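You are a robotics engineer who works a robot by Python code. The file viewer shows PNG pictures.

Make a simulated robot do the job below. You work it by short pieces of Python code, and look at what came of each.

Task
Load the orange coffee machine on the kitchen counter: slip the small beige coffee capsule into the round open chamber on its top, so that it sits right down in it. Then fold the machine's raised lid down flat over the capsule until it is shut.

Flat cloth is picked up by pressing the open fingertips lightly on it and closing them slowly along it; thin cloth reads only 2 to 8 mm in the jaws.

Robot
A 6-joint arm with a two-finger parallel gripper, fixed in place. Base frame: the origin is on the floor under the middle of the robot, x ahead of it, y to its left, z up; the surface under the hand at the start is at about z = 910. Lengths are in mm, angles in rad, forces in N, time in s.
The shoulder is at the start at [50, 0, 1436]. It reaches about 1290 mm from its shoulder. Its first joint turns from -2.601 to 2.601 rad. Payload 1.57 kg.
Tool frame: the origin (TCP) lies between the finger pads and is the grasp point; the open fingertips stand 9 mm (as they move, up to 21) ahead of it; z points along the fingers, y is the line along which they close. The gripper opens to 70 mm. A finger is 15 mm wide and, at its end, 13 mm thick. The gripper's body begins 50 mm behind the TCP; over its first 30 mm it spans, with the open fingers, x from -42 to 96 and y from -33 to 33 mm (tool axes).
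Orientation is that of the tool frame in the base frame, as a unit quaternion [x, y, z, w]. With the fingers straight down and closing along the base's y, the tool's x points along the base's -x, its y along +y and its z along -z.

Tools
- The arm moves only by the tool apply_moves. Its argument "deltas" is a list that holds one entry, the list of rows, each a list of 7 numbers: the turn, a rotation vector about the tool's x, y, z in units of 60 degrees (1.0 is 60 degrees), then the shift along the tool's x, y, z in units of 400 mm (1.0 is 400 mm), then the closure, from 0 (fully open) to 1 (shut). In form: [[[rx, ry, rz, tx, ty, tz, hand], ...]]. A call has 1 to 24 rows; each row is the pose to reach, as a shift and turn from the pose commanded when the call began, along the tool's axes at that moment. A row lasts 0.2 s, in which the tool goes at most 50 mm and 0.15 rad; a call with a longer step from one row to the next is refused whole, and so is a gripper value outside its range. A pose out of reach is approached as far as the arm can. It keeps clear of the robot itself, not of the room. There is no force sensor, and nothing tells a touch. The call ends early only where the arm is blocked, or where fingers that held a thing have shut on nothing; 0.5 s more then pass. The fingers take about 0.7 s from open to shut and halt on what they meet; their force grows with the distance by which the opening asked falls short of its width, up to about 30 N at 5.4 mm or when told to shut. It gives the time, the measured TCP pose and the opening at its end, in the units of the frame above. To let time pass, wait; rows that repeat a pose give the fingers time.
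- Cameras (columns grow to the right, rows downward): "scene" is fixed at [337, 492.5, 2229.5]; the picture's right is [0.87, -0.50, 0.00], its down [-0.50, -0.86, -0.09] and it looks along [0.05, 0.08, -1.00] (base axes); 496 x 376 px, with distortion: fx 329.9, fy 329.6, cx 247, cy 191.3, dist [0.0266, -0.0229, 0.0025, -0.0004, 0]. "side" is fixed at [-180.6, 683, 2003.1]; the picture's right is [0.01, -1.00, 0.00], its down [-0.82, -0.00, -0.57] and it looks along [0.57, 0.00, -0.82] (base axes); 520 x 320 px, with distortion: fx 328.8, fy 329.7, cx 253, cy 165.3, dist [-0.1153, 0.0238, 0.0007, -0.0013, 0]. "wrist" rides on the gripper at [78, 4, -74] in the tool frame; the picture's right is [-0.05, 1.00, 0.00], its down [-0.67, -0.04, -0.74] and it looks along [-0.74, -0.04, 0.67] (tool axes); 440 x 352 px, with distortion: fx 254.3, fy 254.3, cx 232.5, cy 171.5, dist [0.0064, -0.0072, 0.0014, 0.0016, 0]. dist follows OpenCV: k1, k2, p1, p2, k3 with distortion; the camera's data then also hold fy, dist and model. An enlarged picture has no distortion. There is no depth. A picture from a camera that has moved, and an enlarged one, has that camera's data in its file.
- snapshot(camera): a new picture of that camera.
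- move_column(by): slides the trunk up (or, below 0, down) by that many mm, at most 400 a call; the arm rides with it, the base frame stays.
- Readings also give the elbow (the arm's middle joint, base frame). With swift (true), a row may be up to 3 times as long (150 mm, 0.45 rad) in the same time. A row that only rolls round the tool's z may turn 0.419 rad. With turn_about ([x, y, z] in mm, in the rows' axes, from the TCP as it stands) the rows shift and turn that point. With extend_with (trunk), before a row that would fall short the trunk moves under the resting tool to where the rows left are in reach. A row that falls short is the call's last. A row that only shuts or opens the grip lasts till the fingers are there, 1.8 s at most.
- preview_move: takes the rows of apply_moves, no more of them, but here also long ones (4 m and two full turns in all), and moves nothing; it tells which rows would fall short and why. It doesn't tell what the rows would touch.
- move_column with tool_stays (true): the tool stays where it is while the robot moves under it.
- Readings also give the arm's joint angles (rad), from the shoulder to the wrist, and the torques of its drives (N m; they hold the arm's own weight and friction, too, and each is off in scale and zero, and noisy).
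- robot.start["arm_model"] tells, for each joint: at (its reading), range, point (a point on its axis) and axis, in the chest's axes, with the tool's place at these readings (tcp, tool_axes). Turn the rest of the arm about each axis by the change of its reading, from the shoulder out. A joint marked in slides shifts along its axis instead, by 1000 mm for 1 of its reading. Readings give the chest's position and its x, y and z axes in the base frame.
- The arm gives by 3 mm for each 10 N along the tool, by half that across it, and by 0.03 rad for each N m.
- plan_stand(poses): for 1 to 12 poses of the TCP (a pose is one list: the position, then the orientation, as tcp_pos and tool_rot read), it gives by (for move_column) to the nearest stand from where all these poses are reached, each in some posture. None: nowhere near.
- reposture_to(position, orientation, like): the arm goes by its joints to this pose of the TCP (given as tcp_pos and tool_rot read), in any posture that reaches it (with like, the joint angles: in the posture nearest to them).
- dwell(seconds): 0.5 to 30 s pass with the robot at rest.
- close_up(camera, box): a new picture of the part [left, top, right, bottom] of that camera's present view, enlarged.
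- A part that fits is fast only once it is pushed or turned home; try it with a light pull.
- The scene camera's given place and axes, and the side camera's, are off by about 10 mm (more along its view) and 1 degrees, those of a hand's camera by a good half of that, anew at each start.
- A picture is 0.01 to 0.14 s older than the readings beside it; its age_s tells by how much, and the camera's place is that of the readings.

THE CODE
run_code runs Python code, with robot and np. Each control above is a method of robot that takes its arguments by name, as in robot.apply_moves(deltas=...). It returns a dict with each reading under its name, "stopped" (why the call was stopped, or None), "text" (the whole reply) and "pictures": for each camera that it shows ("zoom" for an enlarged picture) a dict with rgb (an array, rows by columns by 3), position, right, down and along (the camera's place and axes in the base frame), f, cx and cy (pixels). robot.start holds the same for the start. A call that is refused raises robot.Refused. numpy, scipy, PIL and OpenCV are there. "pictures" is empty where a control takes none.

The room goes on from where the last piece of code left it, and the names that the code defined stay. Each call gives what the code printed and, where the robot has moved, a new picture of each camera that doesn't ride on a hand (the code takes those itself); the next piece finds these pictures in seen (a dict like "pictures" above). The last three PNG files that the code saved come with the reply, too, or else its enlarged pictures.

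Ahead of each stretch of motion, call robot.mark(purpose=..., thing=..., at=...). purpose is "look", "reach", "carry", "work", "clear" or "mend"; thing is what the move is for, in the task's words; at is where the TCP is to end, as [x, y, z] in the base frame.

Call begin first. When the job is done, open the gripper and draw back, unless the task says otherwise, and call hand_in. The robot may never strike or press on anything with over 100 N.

Request:
begin()

```text
The code runs in /workdir/runs/start0.
time: 0.0
tcp_pos: [890.8, 271.1, 1249.5]
tool_rot: [0.0, 1.0, 0.001, 0.0]
grip_width: 69.4
joint angles: [-0.312, 0.0, 0.185, 0.218, 0.0, -1.571, 0.312]
joint torques: [0.02, -0.02, -0.31, -0.23, 0.01, -0.03, 0.0]
elbow: [794.9, 239.3, 1437.3]
trunk travel left (down, up): [-931.0, 39.0]
chest position: [0.3, 0.0, 1436.2]
chest axes: [[1.0, 0.0, 0.0], [0.0, 1.0, 0.0], [0.0, 0.0, 1.0]]
at 0 s; pictures: scene, side
```

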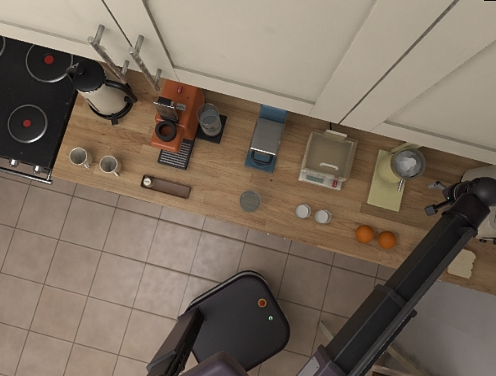

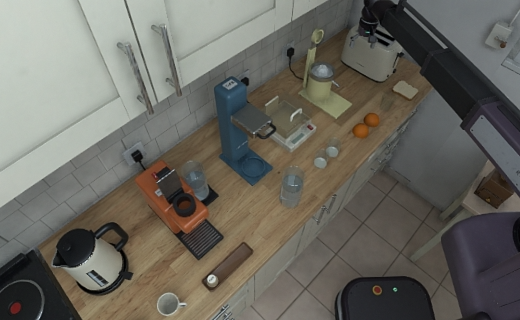

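```python
print(robot.start.keys())
print(robot.start['text'])
print(robot.start['arm_model'])
from PIL import Image
def save(p,name): Image.fromarray(p['rgb']).save(name)
z1=robot.close_up(camera='scene',box=[125,70,235,205]); print(z1['text'])
z2=robot.close_up(camera='side',box=[125,150,265,300]); print(z2['text'])
w=robot.snapshot(camera='wrist')
save(z1['pictures']['zoom'],'a.png');save(z2['pictures']['zoom'],'b.png');save(w['pictures']['wrist'],'c.png')
for k,v in z1['pictures']['zoom'].items():
    print(k, v.shape if k=='rgb' else v)
for k,v in w['pictures']['wrist'].items():
    print(k, v.shape if k=='rgb' else v)
```

```text
dict_keys(['stopped', 'text', 'time', 'tcp_pos', 'tool_rot', 'grip_width', 'joint angles', 'joint torques', 'elbow', 'trunk travel left (down, up)', 'chest position', 'chest axes', 'pictures', 'arm_model'])
time: 0.0
tcp_pos: [890.8, 271.1, 1249.5]
tool_rot: [0.0, 1.0, 0.001, 0.0]
grip_width: 69.4
joint angles: [-0.312, 0.0, 0.185, 0.218, 0.0, -1.571, 0.312]
joint torques: [0.02, -0.02, -0.31, -0.23, 0.01, -0.03, 0.0]
elbow: [794.9, 239.3, 1437.3]
trunk travel left (down, up): [-931.0, 39.0]
chest position: [0.3, 0.0, 1436.2]
chest axes: [[1.0, 0.0, 0.0], [0.0, 1.0, 0.0], [0.0, 0.0, 1.0]]
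{'at': [-0.31172, 0.00017, 0.185, 0.21764, 0.0, -1.5708, 0.31172], 'range': [[-2.56563, 2.56563], [0.0, 0.0], [0.0, 0.31416], [0.0, 0.31416], [-2.86234, 2.86234], [-2.00713, 2.00713], [-3.00197, 3.00197]], 'point': [[50.0, -0.1, -109.8], [50.0, -0.1, 0.2], [568.7, 167.0, 0.2], [794.9, 239.9, 0.2], [794.9, 239.9, 0.2], [890.1, 270.6, 0.2], [890.1, 270.6, -64.8]], 'axis': [[0.0, 0.0, -1.0], [0.0, 0.0, 0.0], [0.9518, 0.3066, 0.0], [0.9518, 0.3066, 0.0], [0.9518, 0.3066, 0.0], [0.3066, -0.9518, 0.0], [0.0, 0.0, -1.0]], 'slides': [False, False, True, True, False, False, False], 'tcp': [890.1, 270.6, -185.9], 'tool_axes': [[-1.0, 0.0, 0.0], [0.0, 1.0, 0.0], [0.0, 0.0, -1.0]]}
2.78 times; it has an f, cx and cy of its own
2.07 times; it has an f, cx and cy of its own
position [ 337.   492.5 2229.5]
right [ 0.8667 -0.4988  0.    ]
down [-0.4966 -0.863  -0.0923]
along [ 0.046   0.08   -0.9957]
f 916.3
cx 433.3
cy 336.9
age_s 0.023
rgb (375, 496, 3)
position [ 811.3  274.8 1322.9]
right [ 0.0531  0.9986 -0.0021]
down [ 0.6665 -0.0339  0.7447]
along [ 0.7436 -0.0409 -0.6674]
f 254.3
cx 232.5
cy 171.5
fy 254.3
dist [ 0.0064 -0.0072  0.0014  0.0016  0.    ]
model radial
age_s 0.042
rgb (352, 440, 3)
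at 0 s; pictures: a.png, b.png, c.png
```

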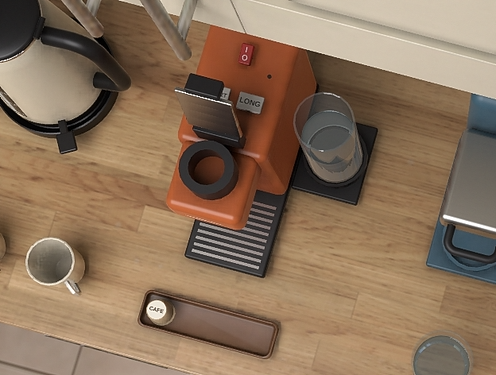

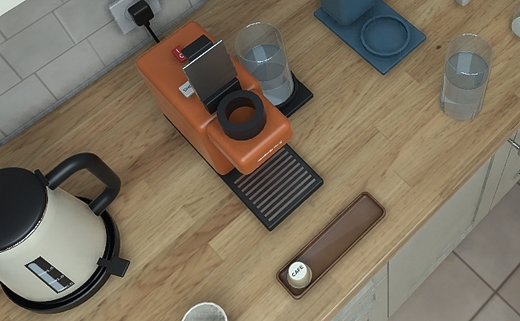

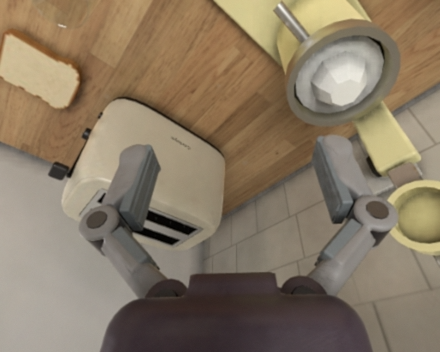

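```python
import cv2
def zoom(cam,box,name=None,scale=2):
    z=robot.close_up(camera=cam,box=box)['pictures']['zoom']
    if name:
        Image.fromarray(z['rgb']).resize((z['rgb'].shape[1]*scale,z['rgb'].shape[0]*scale),Image.BICUBIC).save(name)
    return z
A1=zoom('scene',[127,85,209,147],'a.png')
B1=zoom('side',[135,165,221,218],'b.png')
for z in (A1,B1):
  for k,v in z.items():
    print(k, v.shape if k=='rgb' else v)
for c in ('scene','side'):
  for k,v in robot.start['pictures'][c].items():
    print(k, v.shape if k=='rgb' else v)
```

```text
position [ 337.   492.5 2229.5]
right [ 0.8667 -0.4988  0.    ]
down [-0.4966 -0.863  -0.0923]
along [ 0.046   0.08   -0.9957]
f 1994.6
cx 724.3
cy 643.2
age_s 0.023
rgb (375, 496, 3)
position [-180.6  683.  2003.1]
right [ 0.0054 -1.      0.    ]
down [-0.8229 -0.0045 -0.5682]
along [ 0.5682  0.0031 -0.8229]
f 1945.2
cx 709.2
cy 3.6
age_s 0.049
rgb (321, 520, 3)
position [ 337.   492.5 2229.5]
right [ 0.8667 -0.4988  0.    ]
down [-0.4966 -0.863  -0.0923]
along [ 0.046   0.08   -0.9957]
f 329.9
cx 247.0
cy 191.3
fy 329.6
dist [ 0.0266 -0.0229  0.0025 -0.0004  0.    ]
model radial
age_s 0.023
rgb (376, 496, 3)
position [-180.6  683.  2003.1]
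right [ 0.0054 -1.      0.    ]
down [-0.8229 -0.0045 -0.5682]
along [ 0.5682  0.0031 -0.8229]
f 328.8
cx 253.0
cy 165.3
fy 329.7
dist [-0.1153  0.0238  0.0007 -0.0013  0.    ]
model radial
age_s 0.049
rgb (320, 520, 3)
at 0 s; pictures: a.png, b.png
```

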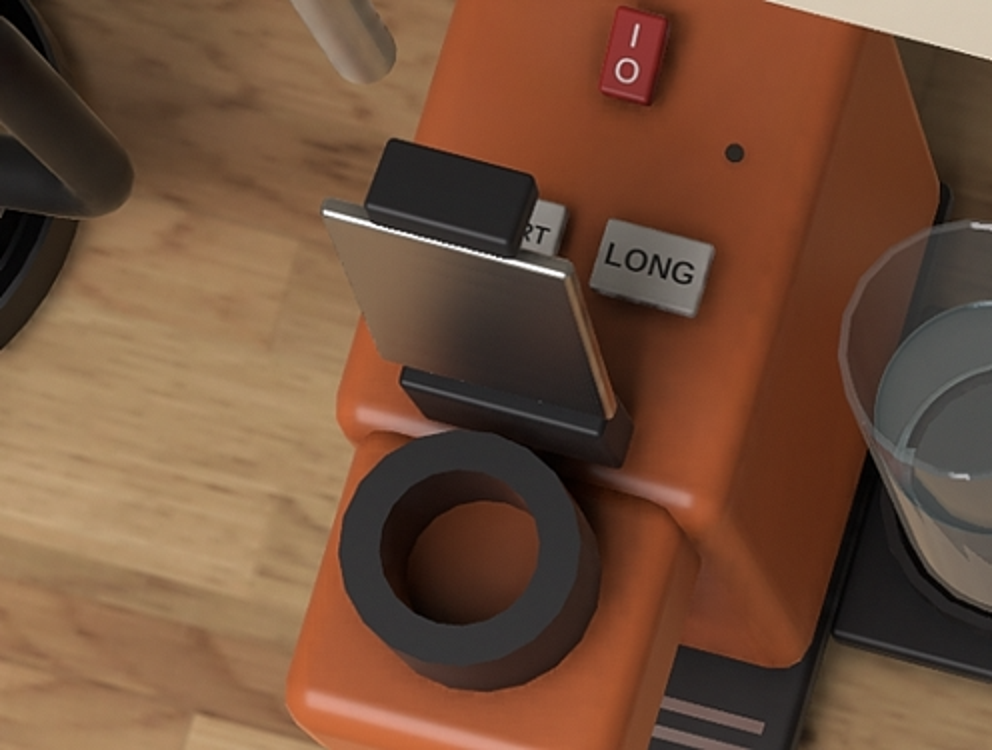

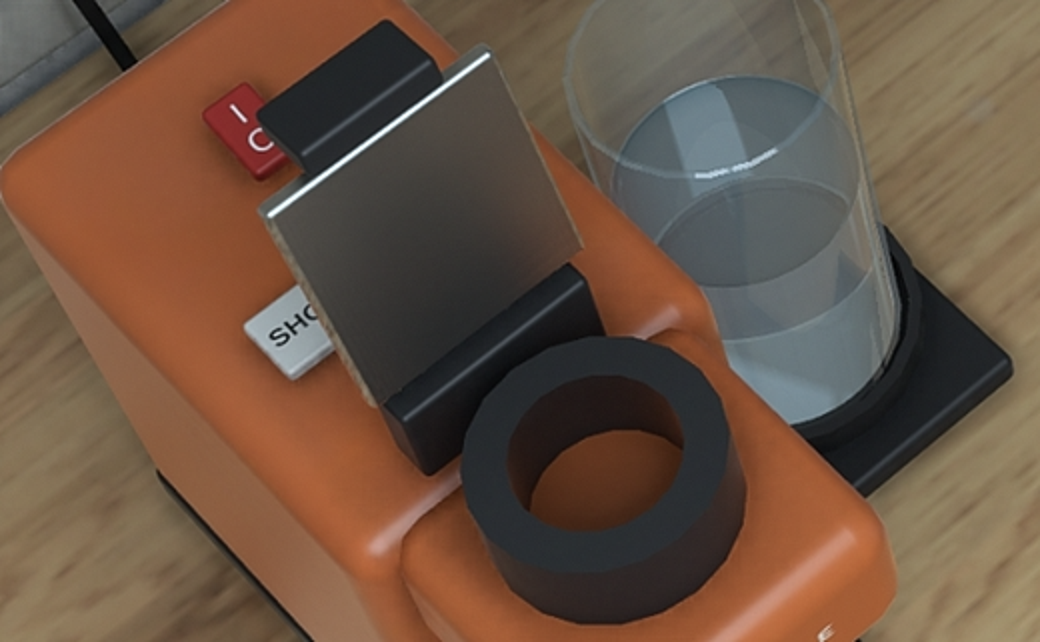

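```python
A2=zoom('scene',[125,150,207,212],'a.png')
B2=zoom('side',[183,243,269,296],'b.png')
def ray(z,u,v,s=1):
    # u,v in picture scaled by s
    u=(u+0.5)/s-0.5; v=(v+0.5)/s-0.5
    if 'dist' in z:
        K=np.array([[z['f'],0,z['cx']],[0,z['fy'],z['cy']],[0,0,1.]])
        x,y=cv2.undistortPoints(np.array([[[u,v]]],float),K,np.array(z['dist'],float))[0,0]
    else:
        x=(u-z['cx'])/z['f']; y=(v-z['cy'])/z['f']
    d=np.array(z['right'])*x+np.array(z['down'])*y+np.array(z['along'])
    return np.array(z['position'],float), d/np.linalg.norm(d)
def tri(*rs):
    A=np.zeros((3,3));b=np.zeros(3)
    for o,d in rs:
        M=np.eye(3)-np.outer(d,d);A+=M;b+=M@o
    p=np.linalg.solve(A,b)
    return p,[float(np.linalg.norm(np.cross(p-o,d))) for o,d in rs]
def onz(r,z):
    o,d=r; return o+d*(z-o[2])/d[2]
np.set_printoptions(precision=1,suppress=True)
pts={'ring':((460,547),(597,453)),'lidL':((324,208),(265,215)),'lidR':((568,269),(492,53)),'lidbaseR':((613,417),(583,247)),
'knobbackL':((390,139),(258,110)),'knobbackR':((537,176),(390,19)),'hingeL':((401,373),(388,408)),'hingeR':((602,428),(581,274)),'red I':((635,36),(238,110)),
'floor':((475,564),(607,491))}
for k,(a,b) in pts.items():
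    print(k,*tri(ray(A1,*a,2),ray(B1,*b,2)))
```

```text
ring [ 255.   880.3 1185.3] [0.32595983786168287, 0.32595983786125776]
lidL [ 273.1  943.6 1263.3] [0.8431884208636898, 0.84318842086321]
lidR [ 318.2  899.9 1261.5] [1.1507005738286464, 1.150700573828162]
lidbaseR [ 307.9  889.  1191.7] [0.05341269577254503, 0.05341269577278646]
knobbackL [ 296.1  947.4 1270.7] [0.8796315240533596, 0.8796315240531999]
knobbackR [ 323.1  922.4 1267.6] [0.7473014450566092, 0.7473014450568574]
hingeL [ 264.5  929.6 1188.9] [0.604649288259924, 0.6046492882599959]
hingeR [ 303.7  890.  1185.9] [0.07997675319858957, 0.07997675319875097]
red I [ 364.3  989.9 1165.6] [0.4496539043237431, 0.4496539043235657]
floor [ 254.8  881.1 1166.4] [0.31995043384463207, 0.3199504338444334]
at 0 s; pictures: a.png, b.png
```

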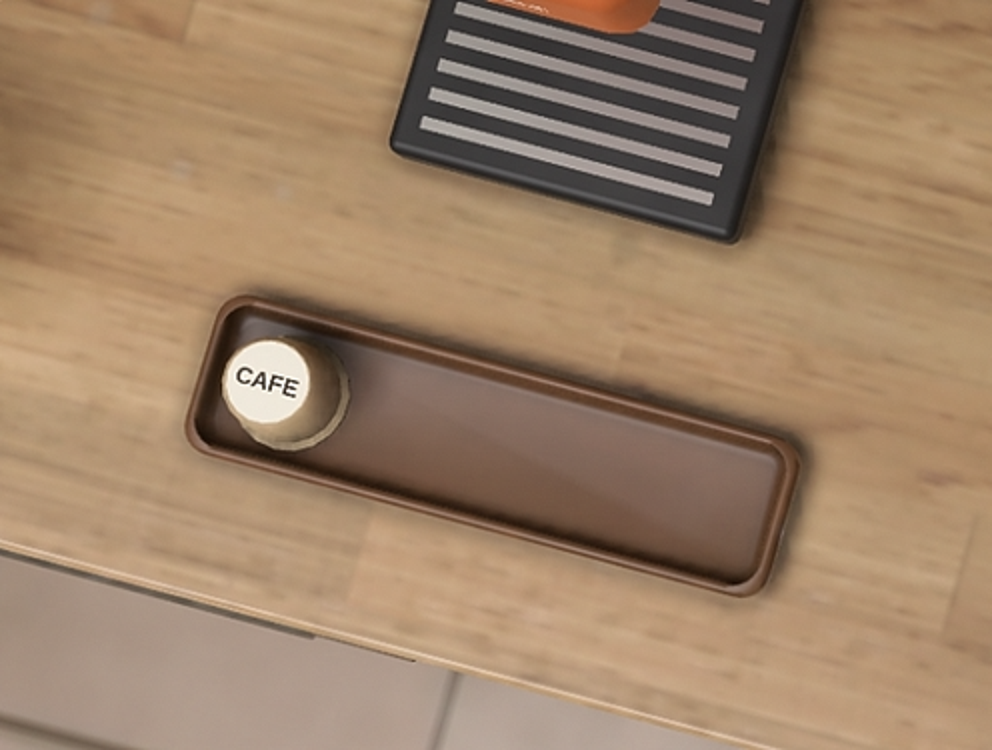

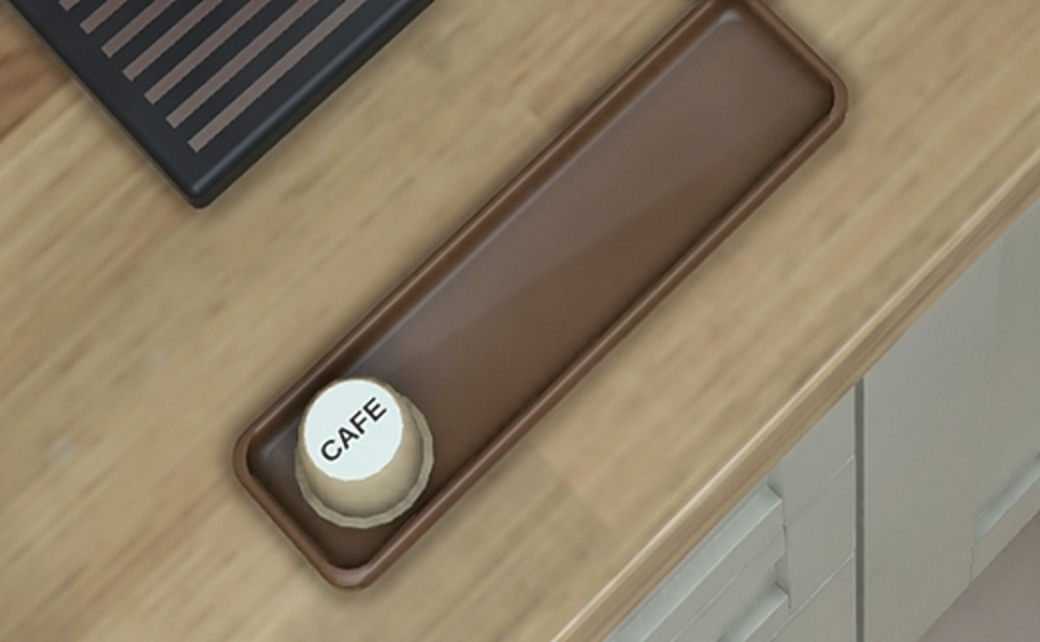

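```python
pts={'captop':((268,381),(353,429)),'capbase':((292,393),(364,460)),'dripcorner':((393,150),(200,204)),'trayNR':((757,594),(847,107)),'trayNL':((190,445),(347,587)),'stripe':((421,122),(193,149))}
for k,(a,b) in pts.items():
    print(k,*tri(ray(A2,*a,2),ray(B2,*b,2)))
A3=zoom('scene',[30,0,330,226],'a.png')
B3=zoom('side',[60,0,420,222],'b.png')
B4=zoom('side',[330,0,450,74],'c.png')
```

```text
captop [  90.8  807.7 1012.2] [0.7080811095017211, 0.7080811095019195]
capbase [ 90.2 807.5 985.7] [0.7787650080510583, 0.7787650080511309]
dripcorner [155.2 856.6 992.3] [0.20863112539483336, 0.20863112539473663]
trayNR [186.  681.3 981.4] [2.156728624340935, 2.156728624340959]
trayNL [ 56.6 807.7 993.4] [1.5027201038860343, 1.5027201038860603]
stripe [168.  858.6 998.4] [0.1451652476089876, 0.14516524760914537]
at 0 s; pictures: a.png, b.png, c.png
```

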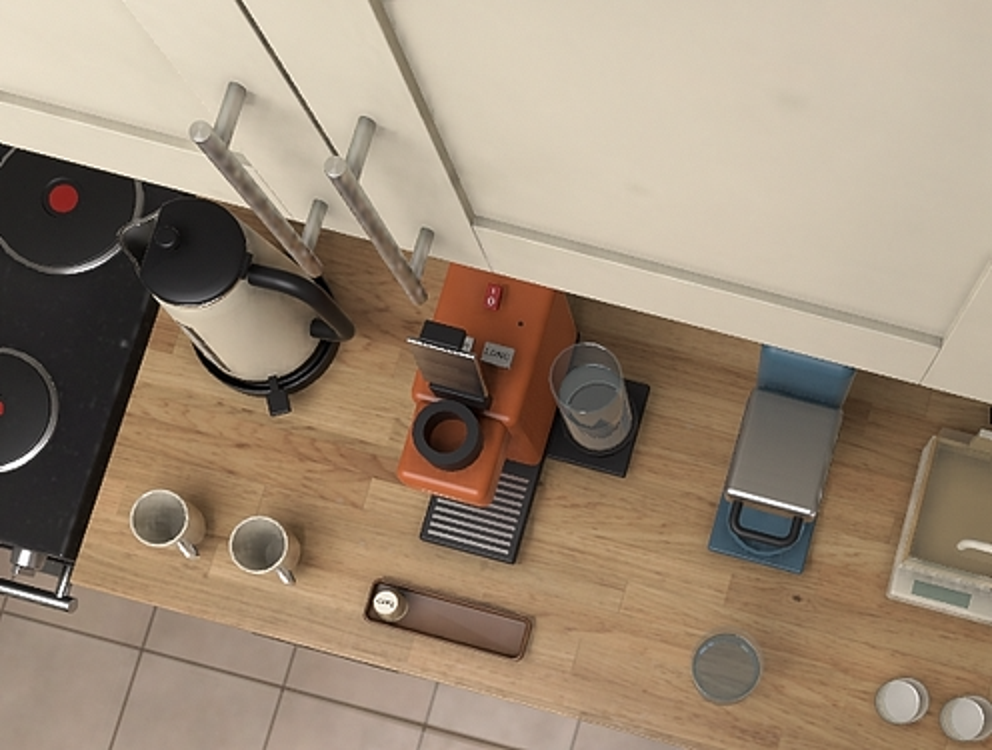

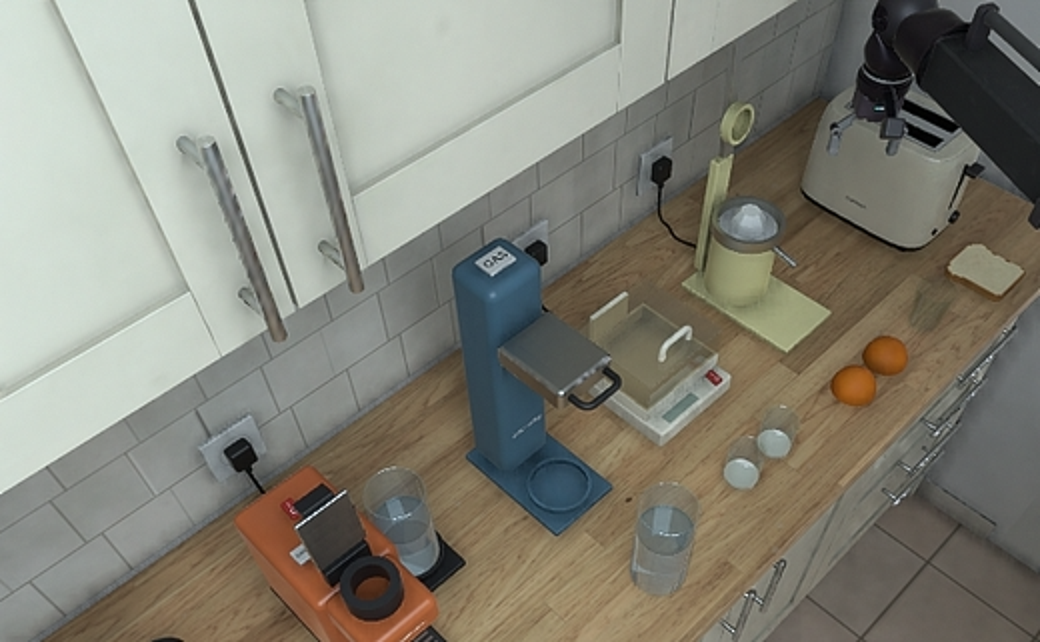

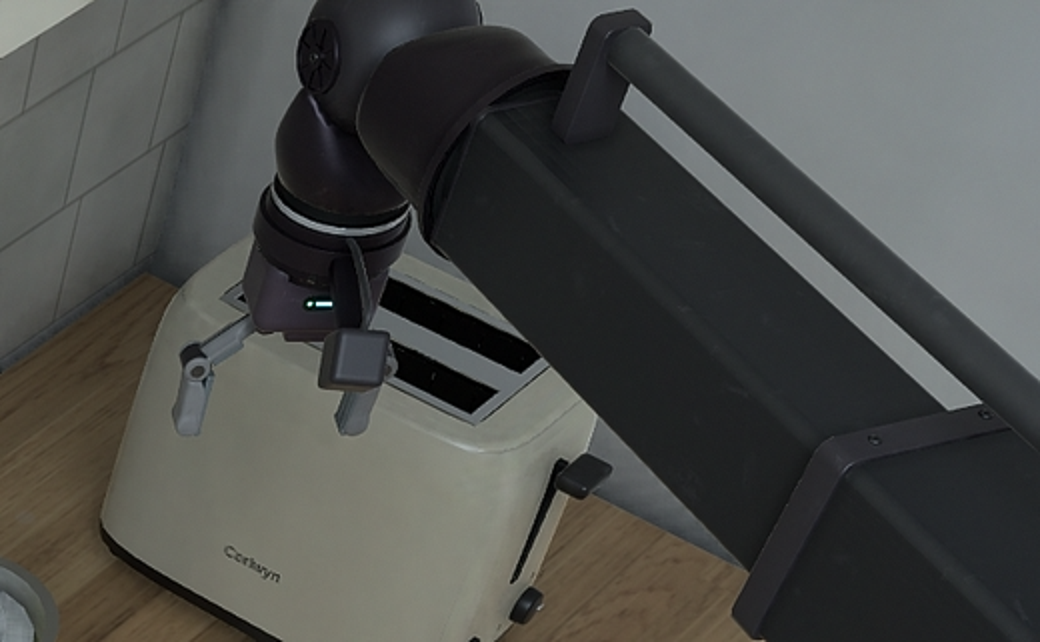

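```python
A4=zoom('scene',[414,160,496,222],'a.png')
A5=zoom('scene',[340,130,496,290],'b.png')
W0=zoom('wrist',[0,0,440,352],'c.png')
def proj(z,p,s=1):
    q=np.array(p,float)-z['position']
    x=q@z['right']/(q@z['along']);y=q@z['down']/(q@z['along'])
    return np.array([(x*z['f']+z['cx']+.5)*s-.5,(y*z['f']+z['cy']+.5)*s-.5])
t=np.array(robot.start['tcp_pos'])
for dy in (-41,41):
    print(proj(A4,t+[0,dy,-9],2),proj(B4,t+[0,dy,-9],2),proj(W0,t+[0,dy,-9],2))
print({k:v for k,v in W0.items() if k!='rgb'})
```

```text
[458.5 555.2] [344.  444.8] [293.  313.7]
[278.2 270.2] [179.6 444.3] [653.8 300.4]
{'position': array([ 811.3,  274.8, 1322.9]), 'right': array([ 0.1,  1. , -0. ]), 'down': array([ 0.7, -0. ,  0.7]), 'along': array([ 0.7, -0. , -0.7]), 'f': 251.6, 'cx': 233.6, 'cy': 171.5, 'age_s': 0.042}
at 0 s; pictures: a.png, b.png, c.png
```

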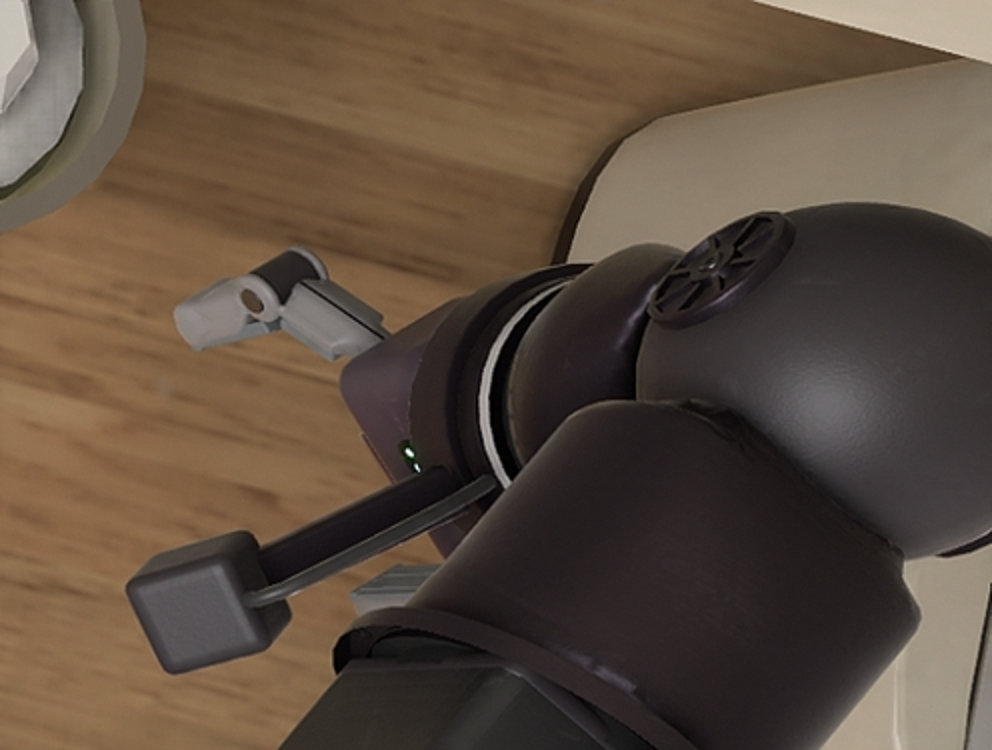

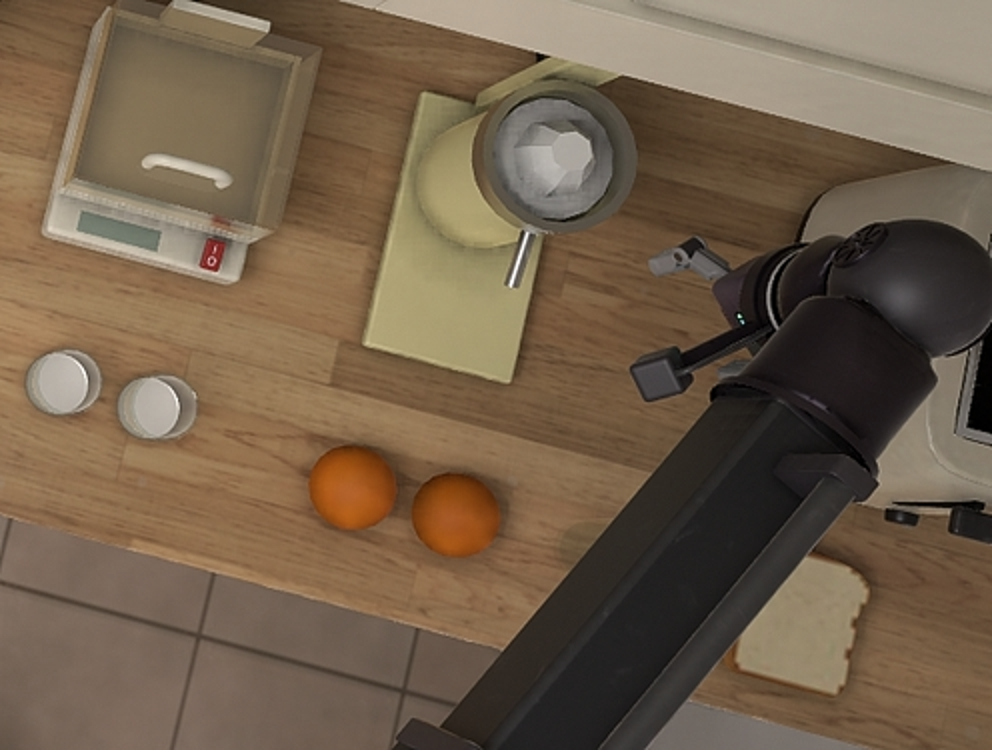

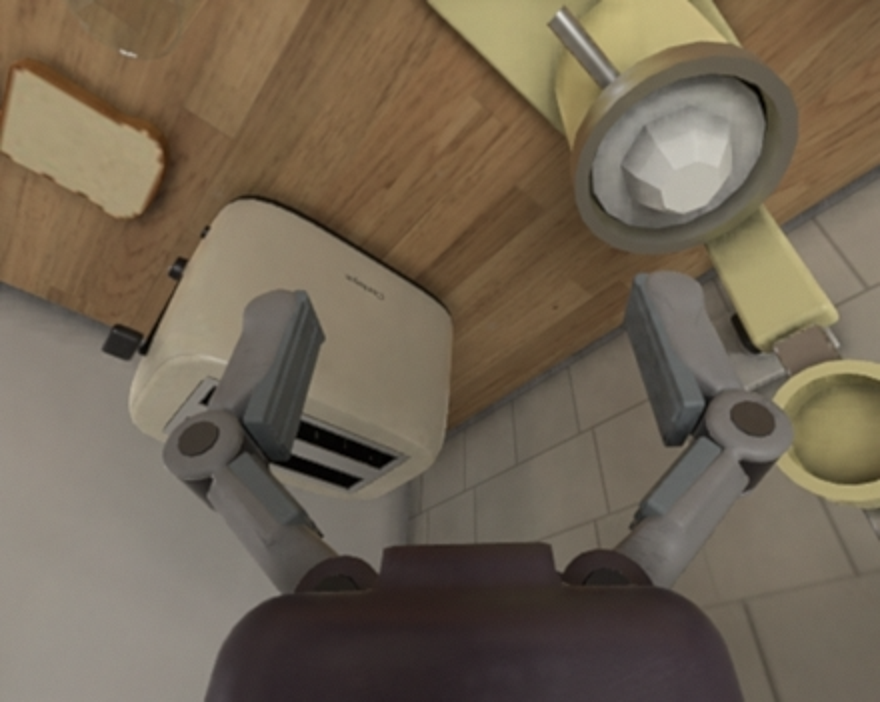

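```python
B5=zoom('side',[290,50,430,136],'a.png')
B6=zoom('side',[300,180,520,316],'b.png')
A6=zoom('scene',[170,215,380,374],'c.png')
```

```text
at 0 s; pictures: a.png, b.png, c.png
```

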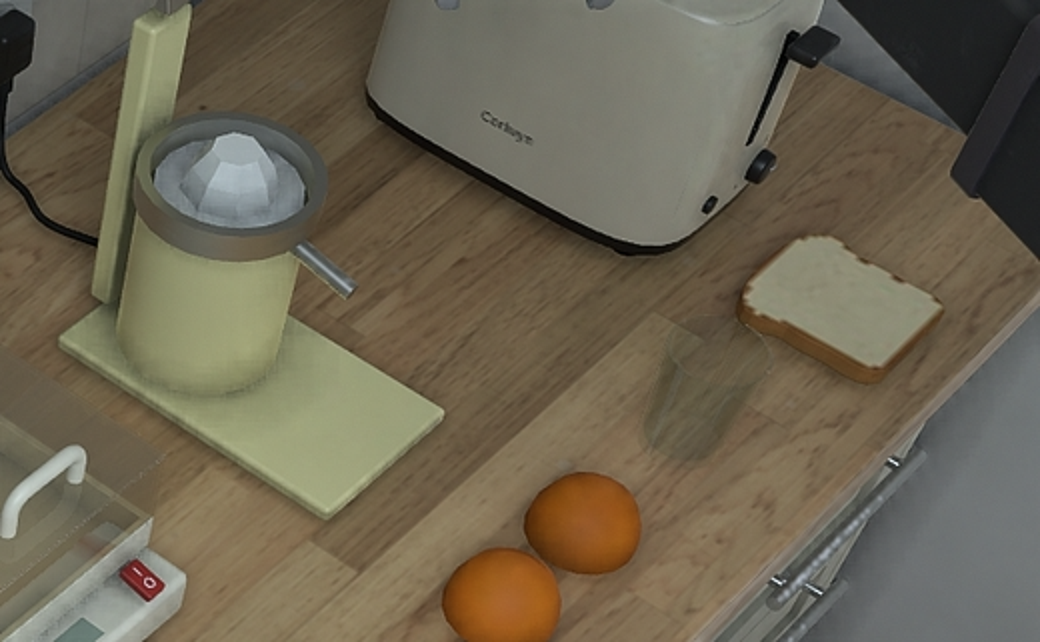

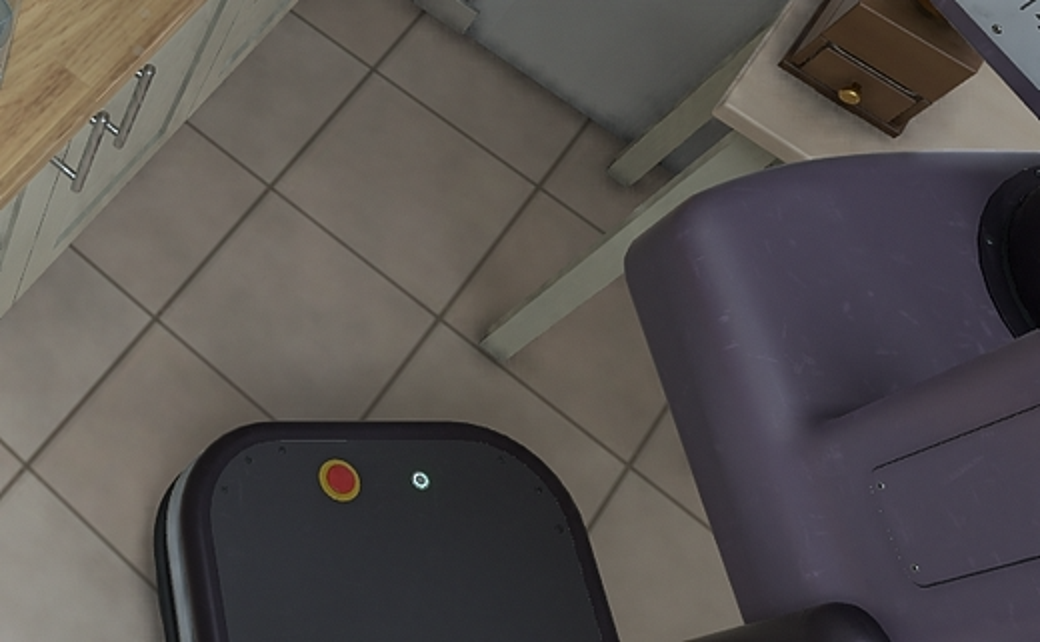

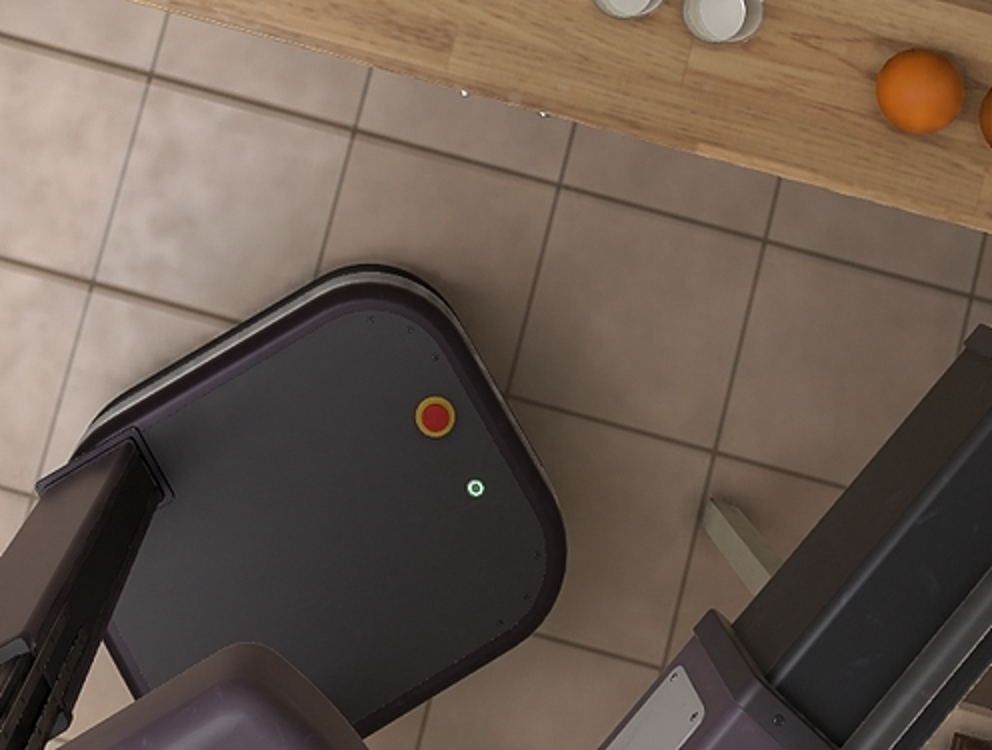

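```python
from scipy.optimize import least_squares
from scipy.spatial.transform import Rotation as R
np.set_printoptions(precision=2,suppress=True,linewidth=150)
t0=np.array(robot.start['tcp_pos']); R0=R.from_quat(robot.start['tool_rot'])
for z in (A1,A2,A3,A4,A5,A6): z['cam']='scene'
for z in (B1,B2,B3,B4,B5,B6): z['cam']='side'
W0['cam']='wrist'
CI={'scene':0,'side':1,'wrist':2}
def campose(z,C):
    c=C[CI[z['cam']]]
    M=np.stack([z['right'],z['down'],z['along']],1)
    return np.array(z['position'])+M@c[:3], M@R.from_rotvec(c[3:]).as_matrix()
def projc(z,p,C,s=2):
    o,M=campose(z,C); q=(np.array(p,float)-o)@M
    return np.stack([(q[...,0]/q[...,2]*z['f']+z['cx']+.5)*s-.5,(q[...,1]/q[...,2]*z['f']+z['cy']+.5)*s-.5],-1)
def rayc(z,u,v,C,s=2):
    o,M=campose(z,C)
    d=M@np.array([((u+.5)/s-.5-z['cx'])/z['f'],((v+.5)/s-.5-z['cy'])/z['f'],1]); return o,d/np.linalg.norm(d)
OBS={}
def add(n,*o): OBS.setdefault(n,[]).extend(o)
for k,(a,b) in {'ring':((460,547),(597,453)),'lidL':((324,208),(265,215)),'lidR':((568,269),(492,53)),'lidbaseR':((613,417),(583,247)),'redI':((635,36),(238,110))}.items(): add(k,(A1,*a,2.5),(B1,*b,2.5))
for k,(a,b) in {'captop':((268,381),(353,429)),'stripe':((421,122),(193,149))}.items(): add(k,(A2,*a,2),(B2,*b,2))
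fl={'f1':((715,451),(440,319)),'f2':((765,241),(271,187)),'f3':((560,185),(157,317)),'f4':((355,130),(27,465)),'f5':((971,297),(373,69)),
'led':((476,488),(420,480)),'s1':((371,319),(224,490)),'s2':((409,329),(248,460)),'s3':((436,357),(282,450)),'s4':((538,554),(501,459)),'s5':((527,596),(540,490)),'s6':((501,622),(559,528))}
for k,(a,b) in fl.items(): add(k,(A6,*a,1.5),(B6,*b,1.5))
add('o1',(A5,353,487,2),(B5,502,601,3)); add('o2',(A5,456,514,2),(B5,583,523,2))
add('jtop',(A5,573,152,1.5),(B5,238,147,1.5),(W0,690,187,1.5))
add('spout',(A5,512,286,2),(B5,351,291,2),(W0,556,17,3))
add('jb1',(A5,365,343,2),(B5,328,512,2)); add('jb2',(A5,511,380,2),(B5,443,411,2))
add('sw',(A5,212,261,1.5),(B5,149,582,1.5))
add('wood',(A5,329,383,3),(B5,360,571,3))
add('brand',(B5,507,128,2),(W0,365,288,1.5))
add('lever',(B5,816,42,3),(W0,120,345,3))
add('breadc',(A5,838,692,3),(B5,942,306,3))
add('tipL',(A4,188,322,8),(B4,187,428,5),(W0,662,278,6))
add('tipR',(B4,350,428,5),(W0,283,298,6))
add('pinL',(A4,252,301,1.5),(B4,197,370,1.5),(W0,751,418,1.5))
add('pinR',(W0,198,438,1.5))
def solve(extra=None,verbose=True):
    names=list(OBS); C0=np.zeros((3,6))
    P0=[]
    for n in names:
        if len(OBS[n])>1: P0.append(tri(*[rayc(z,u,v,C0) for z,u,v,s in OBS[n]])[0])
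        else: P0.append(t0+[-8,-45,25])
    def res(x):
        C=x[:18].reshape(3,6)*[1,1,1,.001,.001,.001]; P=dict(zip(names,x[18:].reshape(-1,3)))
        r=[]
        for n in names:
            for z,u,v,s in OBS[n]: r+=list((projc(z,P[n],C)-[u,v])/s)
        for i,k in enumerate((1,1,.6)):
            r+=list(C[i,:3]/(k*np.array([6,6,10])))+list(C[i,3:]/(k*0.011))
        for n in ('f1','f2','f3','f4','f5'): r.append(P[n][2]/2)
        r.append((P['wood'][2]-910)/6)
        for a,b in (('s1','s6'),('s2','s5'),('s3','s4')):
            r+=[(P[a][0]-P[b][0])/2,(P[a][1]+P[b][1])/3,(P[a][2]-P[b][2])/2]
        T=lambda n:R0.inv().apply(P[n]-t0)
        r+=list((T('tipL')-[0,40,8])/[3,2,2])+list((T('tipR')-[0,-40,8])/[3,2,2])
        a,b=T('pinL'),T('pinR')
        r+=[(a[0]-b[0])/.3,(a[1]+b[1])/1,(a[2]-b[2])/.5,(a[0]-8)/1.5]
        if extra: r+=extra(P,C)
        return np.array(r)
    s=least_squares(res,np.r_[np.zeros(18),np.ravel(P0)],loss='soft_l1')
    C=s.x[:18].reshape(3,6)*[1,1,1,.001,.001,.001]; P=dict(zip(names,s.x[18:].reshape(-1,3)))
    if verbose:
        print(s.cost); print(s.x[:18].reshape(3,6))
        for n in names: print(n,P[n],[np.round(projc(z,P[n],C)-[u,v],1).tolist() for z,u,v,_ in OBS[n]])
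    return C,P
C,P=solve()
```

```text
61.77818716370188
[[  9.72   3.36   0.21  15.14   7.93   0.46]
 [  5.72  -0.79  -8.47  -4.2  -11.35  12.21]
 [  0.21   0.6    3.68 -12.01   2.79  11.49]]
ring [ 274.53  898.85 1144.18] [[0.2, 0.7], [-0.6, -0.2]]
lidL [ 292.54  962.96 1230.14] [[-0.1, -0.2], [0.2, 0.1]]
lidR [ 339.06  916.67 1229.03] [[0.7, 4.0], [-3.3, -0.8]]
lidbaseR [ 329.53  907.28 1152.81] [[-0.1, -0.2], [0.2, 0.1]]
redI [ 388.86 1013.39 1127.19] [[-0.4, -1.3], [1.3, 0.5]]
captop [103.14 828.19 946.27] [[-0.1, -0.4], [0.3, 0.1]]
stripe [185.09 881.83 935.11] [[0.0, 0.1], [-0.1, -0.0]]
f1 [ 508.88 -233.36   -0.21] [[-0.5, 1.0], [-0.6, -0.9]]
f2 [719.91 -24.11   0.08] [[0.2, 0.0], [-0.1, 0.2]]
f3 [510.82 185.72   0.27] [[0.9, 0.3], [-0.8, 0.7]]
f4 [299.29 397.11   0.22] [[0.7, -0.2], [-0.2, 0.7]]
f5 [ 930.   -233.52    0.07] [[0.1, -0.6], [0.6, 0.4]]
led [216.68 -36.83 269.86] [[-0.0, -0.4], [0.3, 0.1]]
s1 [205.56 197.03 255.68] [[0.3, 0.4], [0.2, 2.9]]
s2 [237.92 169.01 279.79] [[-2.9, 0.4], [-0.4, 0.1]]
s3 [247.95 127.07 285.67] [[-5.2, -0.3], [0.2, 0.1]]
s4 [ 242.85 -134.74  285.48] [[-0.7, -0.9], [0.2, -4.9]]
s5 [ 206.49 -172.45  279.66] [[-0.4, -0.3], [-0.2, -3.2]]
s6 [ 165.42 -193.15  255.4 ] [[2.9, 0.1], [-0.0, -0.2]]
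o1 [741.92 225.49 917.64] [[0.0, 0.1], [-0.1, -0.0]]
o2 [804.46 163.27 919.25] [[0.0, 0.3], [-0.2, -0.0]]
jtop [ 969.66  387.35 1081.68] [[-0.5, -0.0], [0.7, 1.1], [0.4, 1.5]]
spout [ 900.3   317.3  1027.44] [[0.3, -0.6], [0.3, 0.2], [0.0, -0.4]]
jb1 [814.13 323.46 921.25] [[0.1, 0.3], [-0.2, -0.1]]
jb2 [906.25 234.09 917.46] [[0.1, 0.6], [-0.5, -0.1]]
sw [728.63 449.52 953.88] [[-0.1, -0.4], [0.3, 0.1]]
wood [772.91 307.78 911.23] [[0.7, 1.2], [-1.0, 0.2]]
brand [1137.57  159.9   961.06] [[0.0, 0.0], [0.0, 0.0]]
lever [1085.78   -2.6  1067.93] [[0.3, -0.8], [0.3, -1.1]]
breadc [1002.69 -121.69  915.7 ] [[0.1, 1.0], [-0.8, -0.2]]
tipL [ 887.77  311.92 1241.42] [[1.7, 0.7], [-1.2, 2.1], [-1.3, 2.3]]
tipR [ 888.59  230.68 1240.87] [[-1.4, -0.1], [0.1, 1.9]]
pinL [ 883.48  315.32 1278.38] [[0.2, -0.3], [1.3, -0.3], [0.1, -0.4]]
pinR [ 883.5   227.17 1278.19] [[-0.1, -0.0]]
at 0 s; pictures: none, as the robot has not moved
```

```python
def solve(extra=None,verbose=True):
    names=list(OBS); C0=np.zeros((3,6))
    P0=[]
    for n in names:
        if n in P: P0.append(P[n])
        elif len(OBS[n])>1: P0.append(tri(*[rayc(z,u,v,C) for z,u,v,s in OBS[n]])[0])
        else: P0.append(t0+[-8,-45,25])
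    def res(x):
        C=x[:18].reshape(3,6)*[1,1,1,.001,.001,.001]; P=dict(zip(names,x[18:].reshape(-1,3)))
        r=[]
        for n in names:
            for z,u,v,s in OBS[n]: r+=list((projc(z,P[n],C)-[u,v])/s)
        for i,k in enumerate((1,1,.6)):
            r+=list(C[i,:3]/(k*np.array([6,6,10])))+list(C[i,3:]/(k*0.011))
        for n in ('f1','f2','f3','f4','f5'): r.append(P[n][2]/2)
        r.append((P['wood'][2]-910)/6)
        T=lambda n:R0.inv().apply(P[n]-t0)
        r+=list((T('tipL')-[2,40,8])/[3,2,2])+list((T('tipR')-[2,-40,8])/[3,2,2])
        a,b=T('pinL'),T('pinR')
        r+=[(a[0]-b[0])/.3,(a[1]+b[1])/.5,(a[2]-b[2])/.5,(a[0]-8)/1.5]
        if extra: r+=extra(P,C)
        return np.array(r)
    s=least_squares(res,np.r_[np.zeros(18),np.ravel(P0)],loss='soft_l1')
    C_=s.x[:18].reshape(3,6)*[1,1,1,.001,.001,.001]; P_=dict(zip(names,s.x[18:].reshape(-1,3)))
    sd=np.sqrt(np.diag(np.linalg.pinv(s.jac.T@s.jac)))
    if verbose:
        print(s.cost); print(s.x[:18].reshape(3,6))
        for i,n in enumerate(names): print(n,P_[n],sd[18+3*i:21+3*i],[np.round(projc(z,P_[n],C_)-[u,v],1).tolist() for z,u,v,_ in OBS[n]])
    return C_,P_
C,P=solve()
def T2(za,a,zb,b): return tri(rayc(za,*a,C),rayc(zb,*b,C))
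print('handle1 bottom',T2(A3,(313,270),B3,(279,337)))
print('handle2 bottom',T2(A3,(420,298),B3,(357,289)))
print('handle2 top',T2(A3,(335,166),B3,(307,93)))
print('cupboard bottom',T2(A3,(921,383),B3,(667,80)))
print('soda head FL',T2(A3,(727,494),B3,(560,396)))
print('soda head FR',T2(A3,(814,515),B3,(610,358)))
print('soda handle',T2(A3,(763,538),B3,(603,398)))
print('glass',T2(A3,(727,668),B3,(665,512)))
print('tank',T2(A3,(587,379),B3,(394,493)))
print('knobL',T2(A1,(390,139),B1,(258,110)),'knobR',T2(A1,(537,176),B1,(390,19)))
print('hingeL',T2(A1,(401,373),B1,(388,408)),'hingeR',T2(A1,(602,428),B1,(581,274)))
print('floor',T2(A1,(475,564),B1,(607,491)))
print('capbase',T2(A2,(292,393),B2,(364,460)))
```

```text
8.748648159776298
[[ 4.1  -4.1   0.67  4.29 12.45 -4.04]
 [ 1.57  0.33 -8.26 -6.99 -4.22  2.68]
 [ 0.36  0.45  3.52 -9.9  -2.19  6.19]]
ring [ 270.53  894.94 1139.64] [5.15 5.   5.26] [[0.2, 0.6], [-0.6, -0.2]]
lidL [ 288.39  960.01 1225.06] [5.12 5.23 5.2 ] [[-0.1, -0.2], [0.2, 0.1]]
lidR [ 335.06  913.93 1224.35] [4.82 4.94 5.01] [[0.7, 4.0], [-3.4, -0.8]]
lidbaseR [ 325.5   903.69 1148.07] [4.96 4.87 5.11] [[-0.1, -0.2], [0.2, 0.1]]
redI [ 384.38 1009.74 1121.05] [5.28 5.43 5.4 ] [[-0.4, -1.3], [1.2, 0.5]]
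captop [ 99.09 821.47 942.14] [6.21 5.65 5.83] [[-0.1, -0.6], [0.5, 0.2]]
stripe [180.85 875.33 930.21] [6.05 5.61 5.79] [[-0.0, -0.1], [0.1, 0.0]]
f1 [ 508.79 -252.79   -0.21] [7.62 8.57 2.  ] [[-0.5, 1.0], [-0.6, -0.9]]
f2 [719.02 -41.15  -0.01] [7.32 7.3  1.98] [[-0.0, 0.0], [-0.0, -0.0]]
f3 [508.12 168.81   0.16] [7.58 7.66 1.99] [[0.5, 0.4], [-0.7, 0.3]]
f4 [295.19 379.91   0.03] [8.15 8.21 1.97] [[0.1, -0.1], [0.0, 0.1]]
f5 [ 931.27 -251.06    0.02] [7.54 7.3  1.98] [[-0.0, -0.6], [0.7, 0.2]]
led [215.07 -52.86 271.12] [6.94 7.93 9.17] [[-0.0, -0.4], [0.3, 0.1]]
s1 [203.78 184.1  265.46] [7.09 7.56 9.19] [[-0.0, -0.2], [0.2, 0.1]]
s2 [238.25 150.38 268.39] [6.97 7.47 9.15] [[0.0, 0.2], [-0.2, -0.1]]
s3 [250.51 105.26 266.54] [6.92 7.51 9.21] [[-0.1, -0.5], [0.5, 0.1]]
s4 [ 240.95 -158.85  267.4 ] [6.91 8.14 9.26] [[-0.0, -0.1], [0.1, 0.0]]
s5 [ 204.59 -193.96  270.06] [7.   8.35 9.29] [[0.0, 0.3], [-0.3, -0.1]]
s6 [ 162.06 -204.81  268.29] [7.12 8.53 9.31] [[0.0, 0.1], [-0.1, -0.0]]
o1 [741.14 220.24 917.98] [3.81 2.97 5.85] [[0.0, 0.0], [-0.1, -0.0]]
o2 [804.18 158.1  919.94] [3.74 2.82 4.85] [[0.0, 0.2], [-0.2, -0.0]]
jtop [ 968.38  385.42 1080.75] [2.29 1.63 2.95] [[-0.8, -0.0], [0.4, 0.4], [0.1, 0.9]]
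spout [ 899.02  314.56 1027.44] [2.59 1.73 3.58] [[-0.1, -0.8], [-0.1, -0.3], [-1.3, -0.7]]
jb1 [813.11 318.67 920.26] [3.79 2.55 4.9 ] [[0.1, 0.4], [-0.3, -0.1]]
jb2 [906.   229.35 916.92] [3.95 2.56 4.9 ] [[0.1, 0.7], [-0.5, -0.1]]
sw [726.8  445.02 952.09] [3.34 2.51 4.15] [[-0.1, -0.4], [0.2, 0.1]]
wood [771.63 302.79 910.91] [4.27 3.   4.59] [[0.5, 1.3], [-1.0, 0.1]]
brand [1132.9   158.59  964.97] [12.15  4.7  10.61] [[-0.1, -0.0], [-0.1, -0.0]]
lever [1085.35   -4.43 1070.29] [9.36 7.13 8.23] [[-0.1, 0.3], [-0.1, 0.4]]
breadc [1004.74 -127.27  918.18] [6.09 4.65 6.99] [[0.1, 0.9], [-0.7, -0.2]]
tipL [ 886.93  311.4  1241.45] [2.   1.21 1.74] [[0.8, 0.9], [-1.4, 2.0], [-0.7, 2.3]]
tipR [ 887.69  230.47 1241.38] [2.29 1.42 1.77] [[-2.4, 1.0], [-0.1, 1.5]]
pinL [ 883.07  315.08 1278.08] [1.35 1.19 2.04] [[0.2, -0.3], [1.1, -0.3], [0.1, 0.2]]
pinR [ 883.15  227.01 1278.28] [1.38 1.21 2.06] [[-0.0, -0.6]]
handle1 bottom (array([ 272.3 ,  893.61, 1525.5 ]), [0.22248392697232638, 0.22248392697249025])
handle2 bottom (array([ 324.81,  842.95, 1523.49]), [0.3436839320361349, 0.3436839320358603])
handle2 top (array([ 324.27,  843.14, 1689.26]), [0.7999555815201124, 0.7999555815201459])
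cupboard bottom (array([ 568.76,  605.85, 1554.58]), [16.801481033701844, 16.801481033701684])
soda head FL (array([ 478.52,  686.74, 1208.71]), [0.9435138063058343, 0.9435138063058274])
soda head FR (array([ 540.33,  627.75, 1206.27]), [0.10511881620752486, 0.10511881620750393])
soda handle (array([ 489.53,  635.66, 1191.77]), [1.0932445766169092, 1.0932445766167858])
glass (array([ 404.57,  552.98, 1071.56]), [4.283062758561704, 4.2830627585617975])
tank (array([ 427.03,  894.76, 1080.79]), [1.1510730514351881, 1.1510730514347065])
knobL (array([ 312.16,  963.65, 1233.94]), [0.013903191135682405, 0.01390319113561428]) knobR (array([ 340.22,  937.43, 1231.23]), [0.2505827452371731, 0.2505827452369589])
hingeL (array([ 280.31,  946.69, 1143.95]), [1.3285380918334566, 1.328538091833181]) hingeR (array([ 321.17,  904.83, 1141.79]), [0.06132918514147459, 0.06132918514101095])
floor (array([ 270.46,  896.12, 1119.05]), [0.16303556710552872, 0.16303556710542488])
capbase (array([ 98.47, 821.53, 912.76]), [0.2197297369740817, 0.2197297369741949])
at 0 s; pictures: none, as the robot has not moved
```

```python
A7=zoom('scene',[80,10,200,101],'a.png'); A7['cam']='scene'
B7=zoom('side',[100,40,230,120],'b.png'); B7['cam']='side'
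B8=zoom('side',[320,0,520,123],'c.png'); B8['cam']='side'
```

```text
at 0 s; pictures: a.png, b.png, c.png
```

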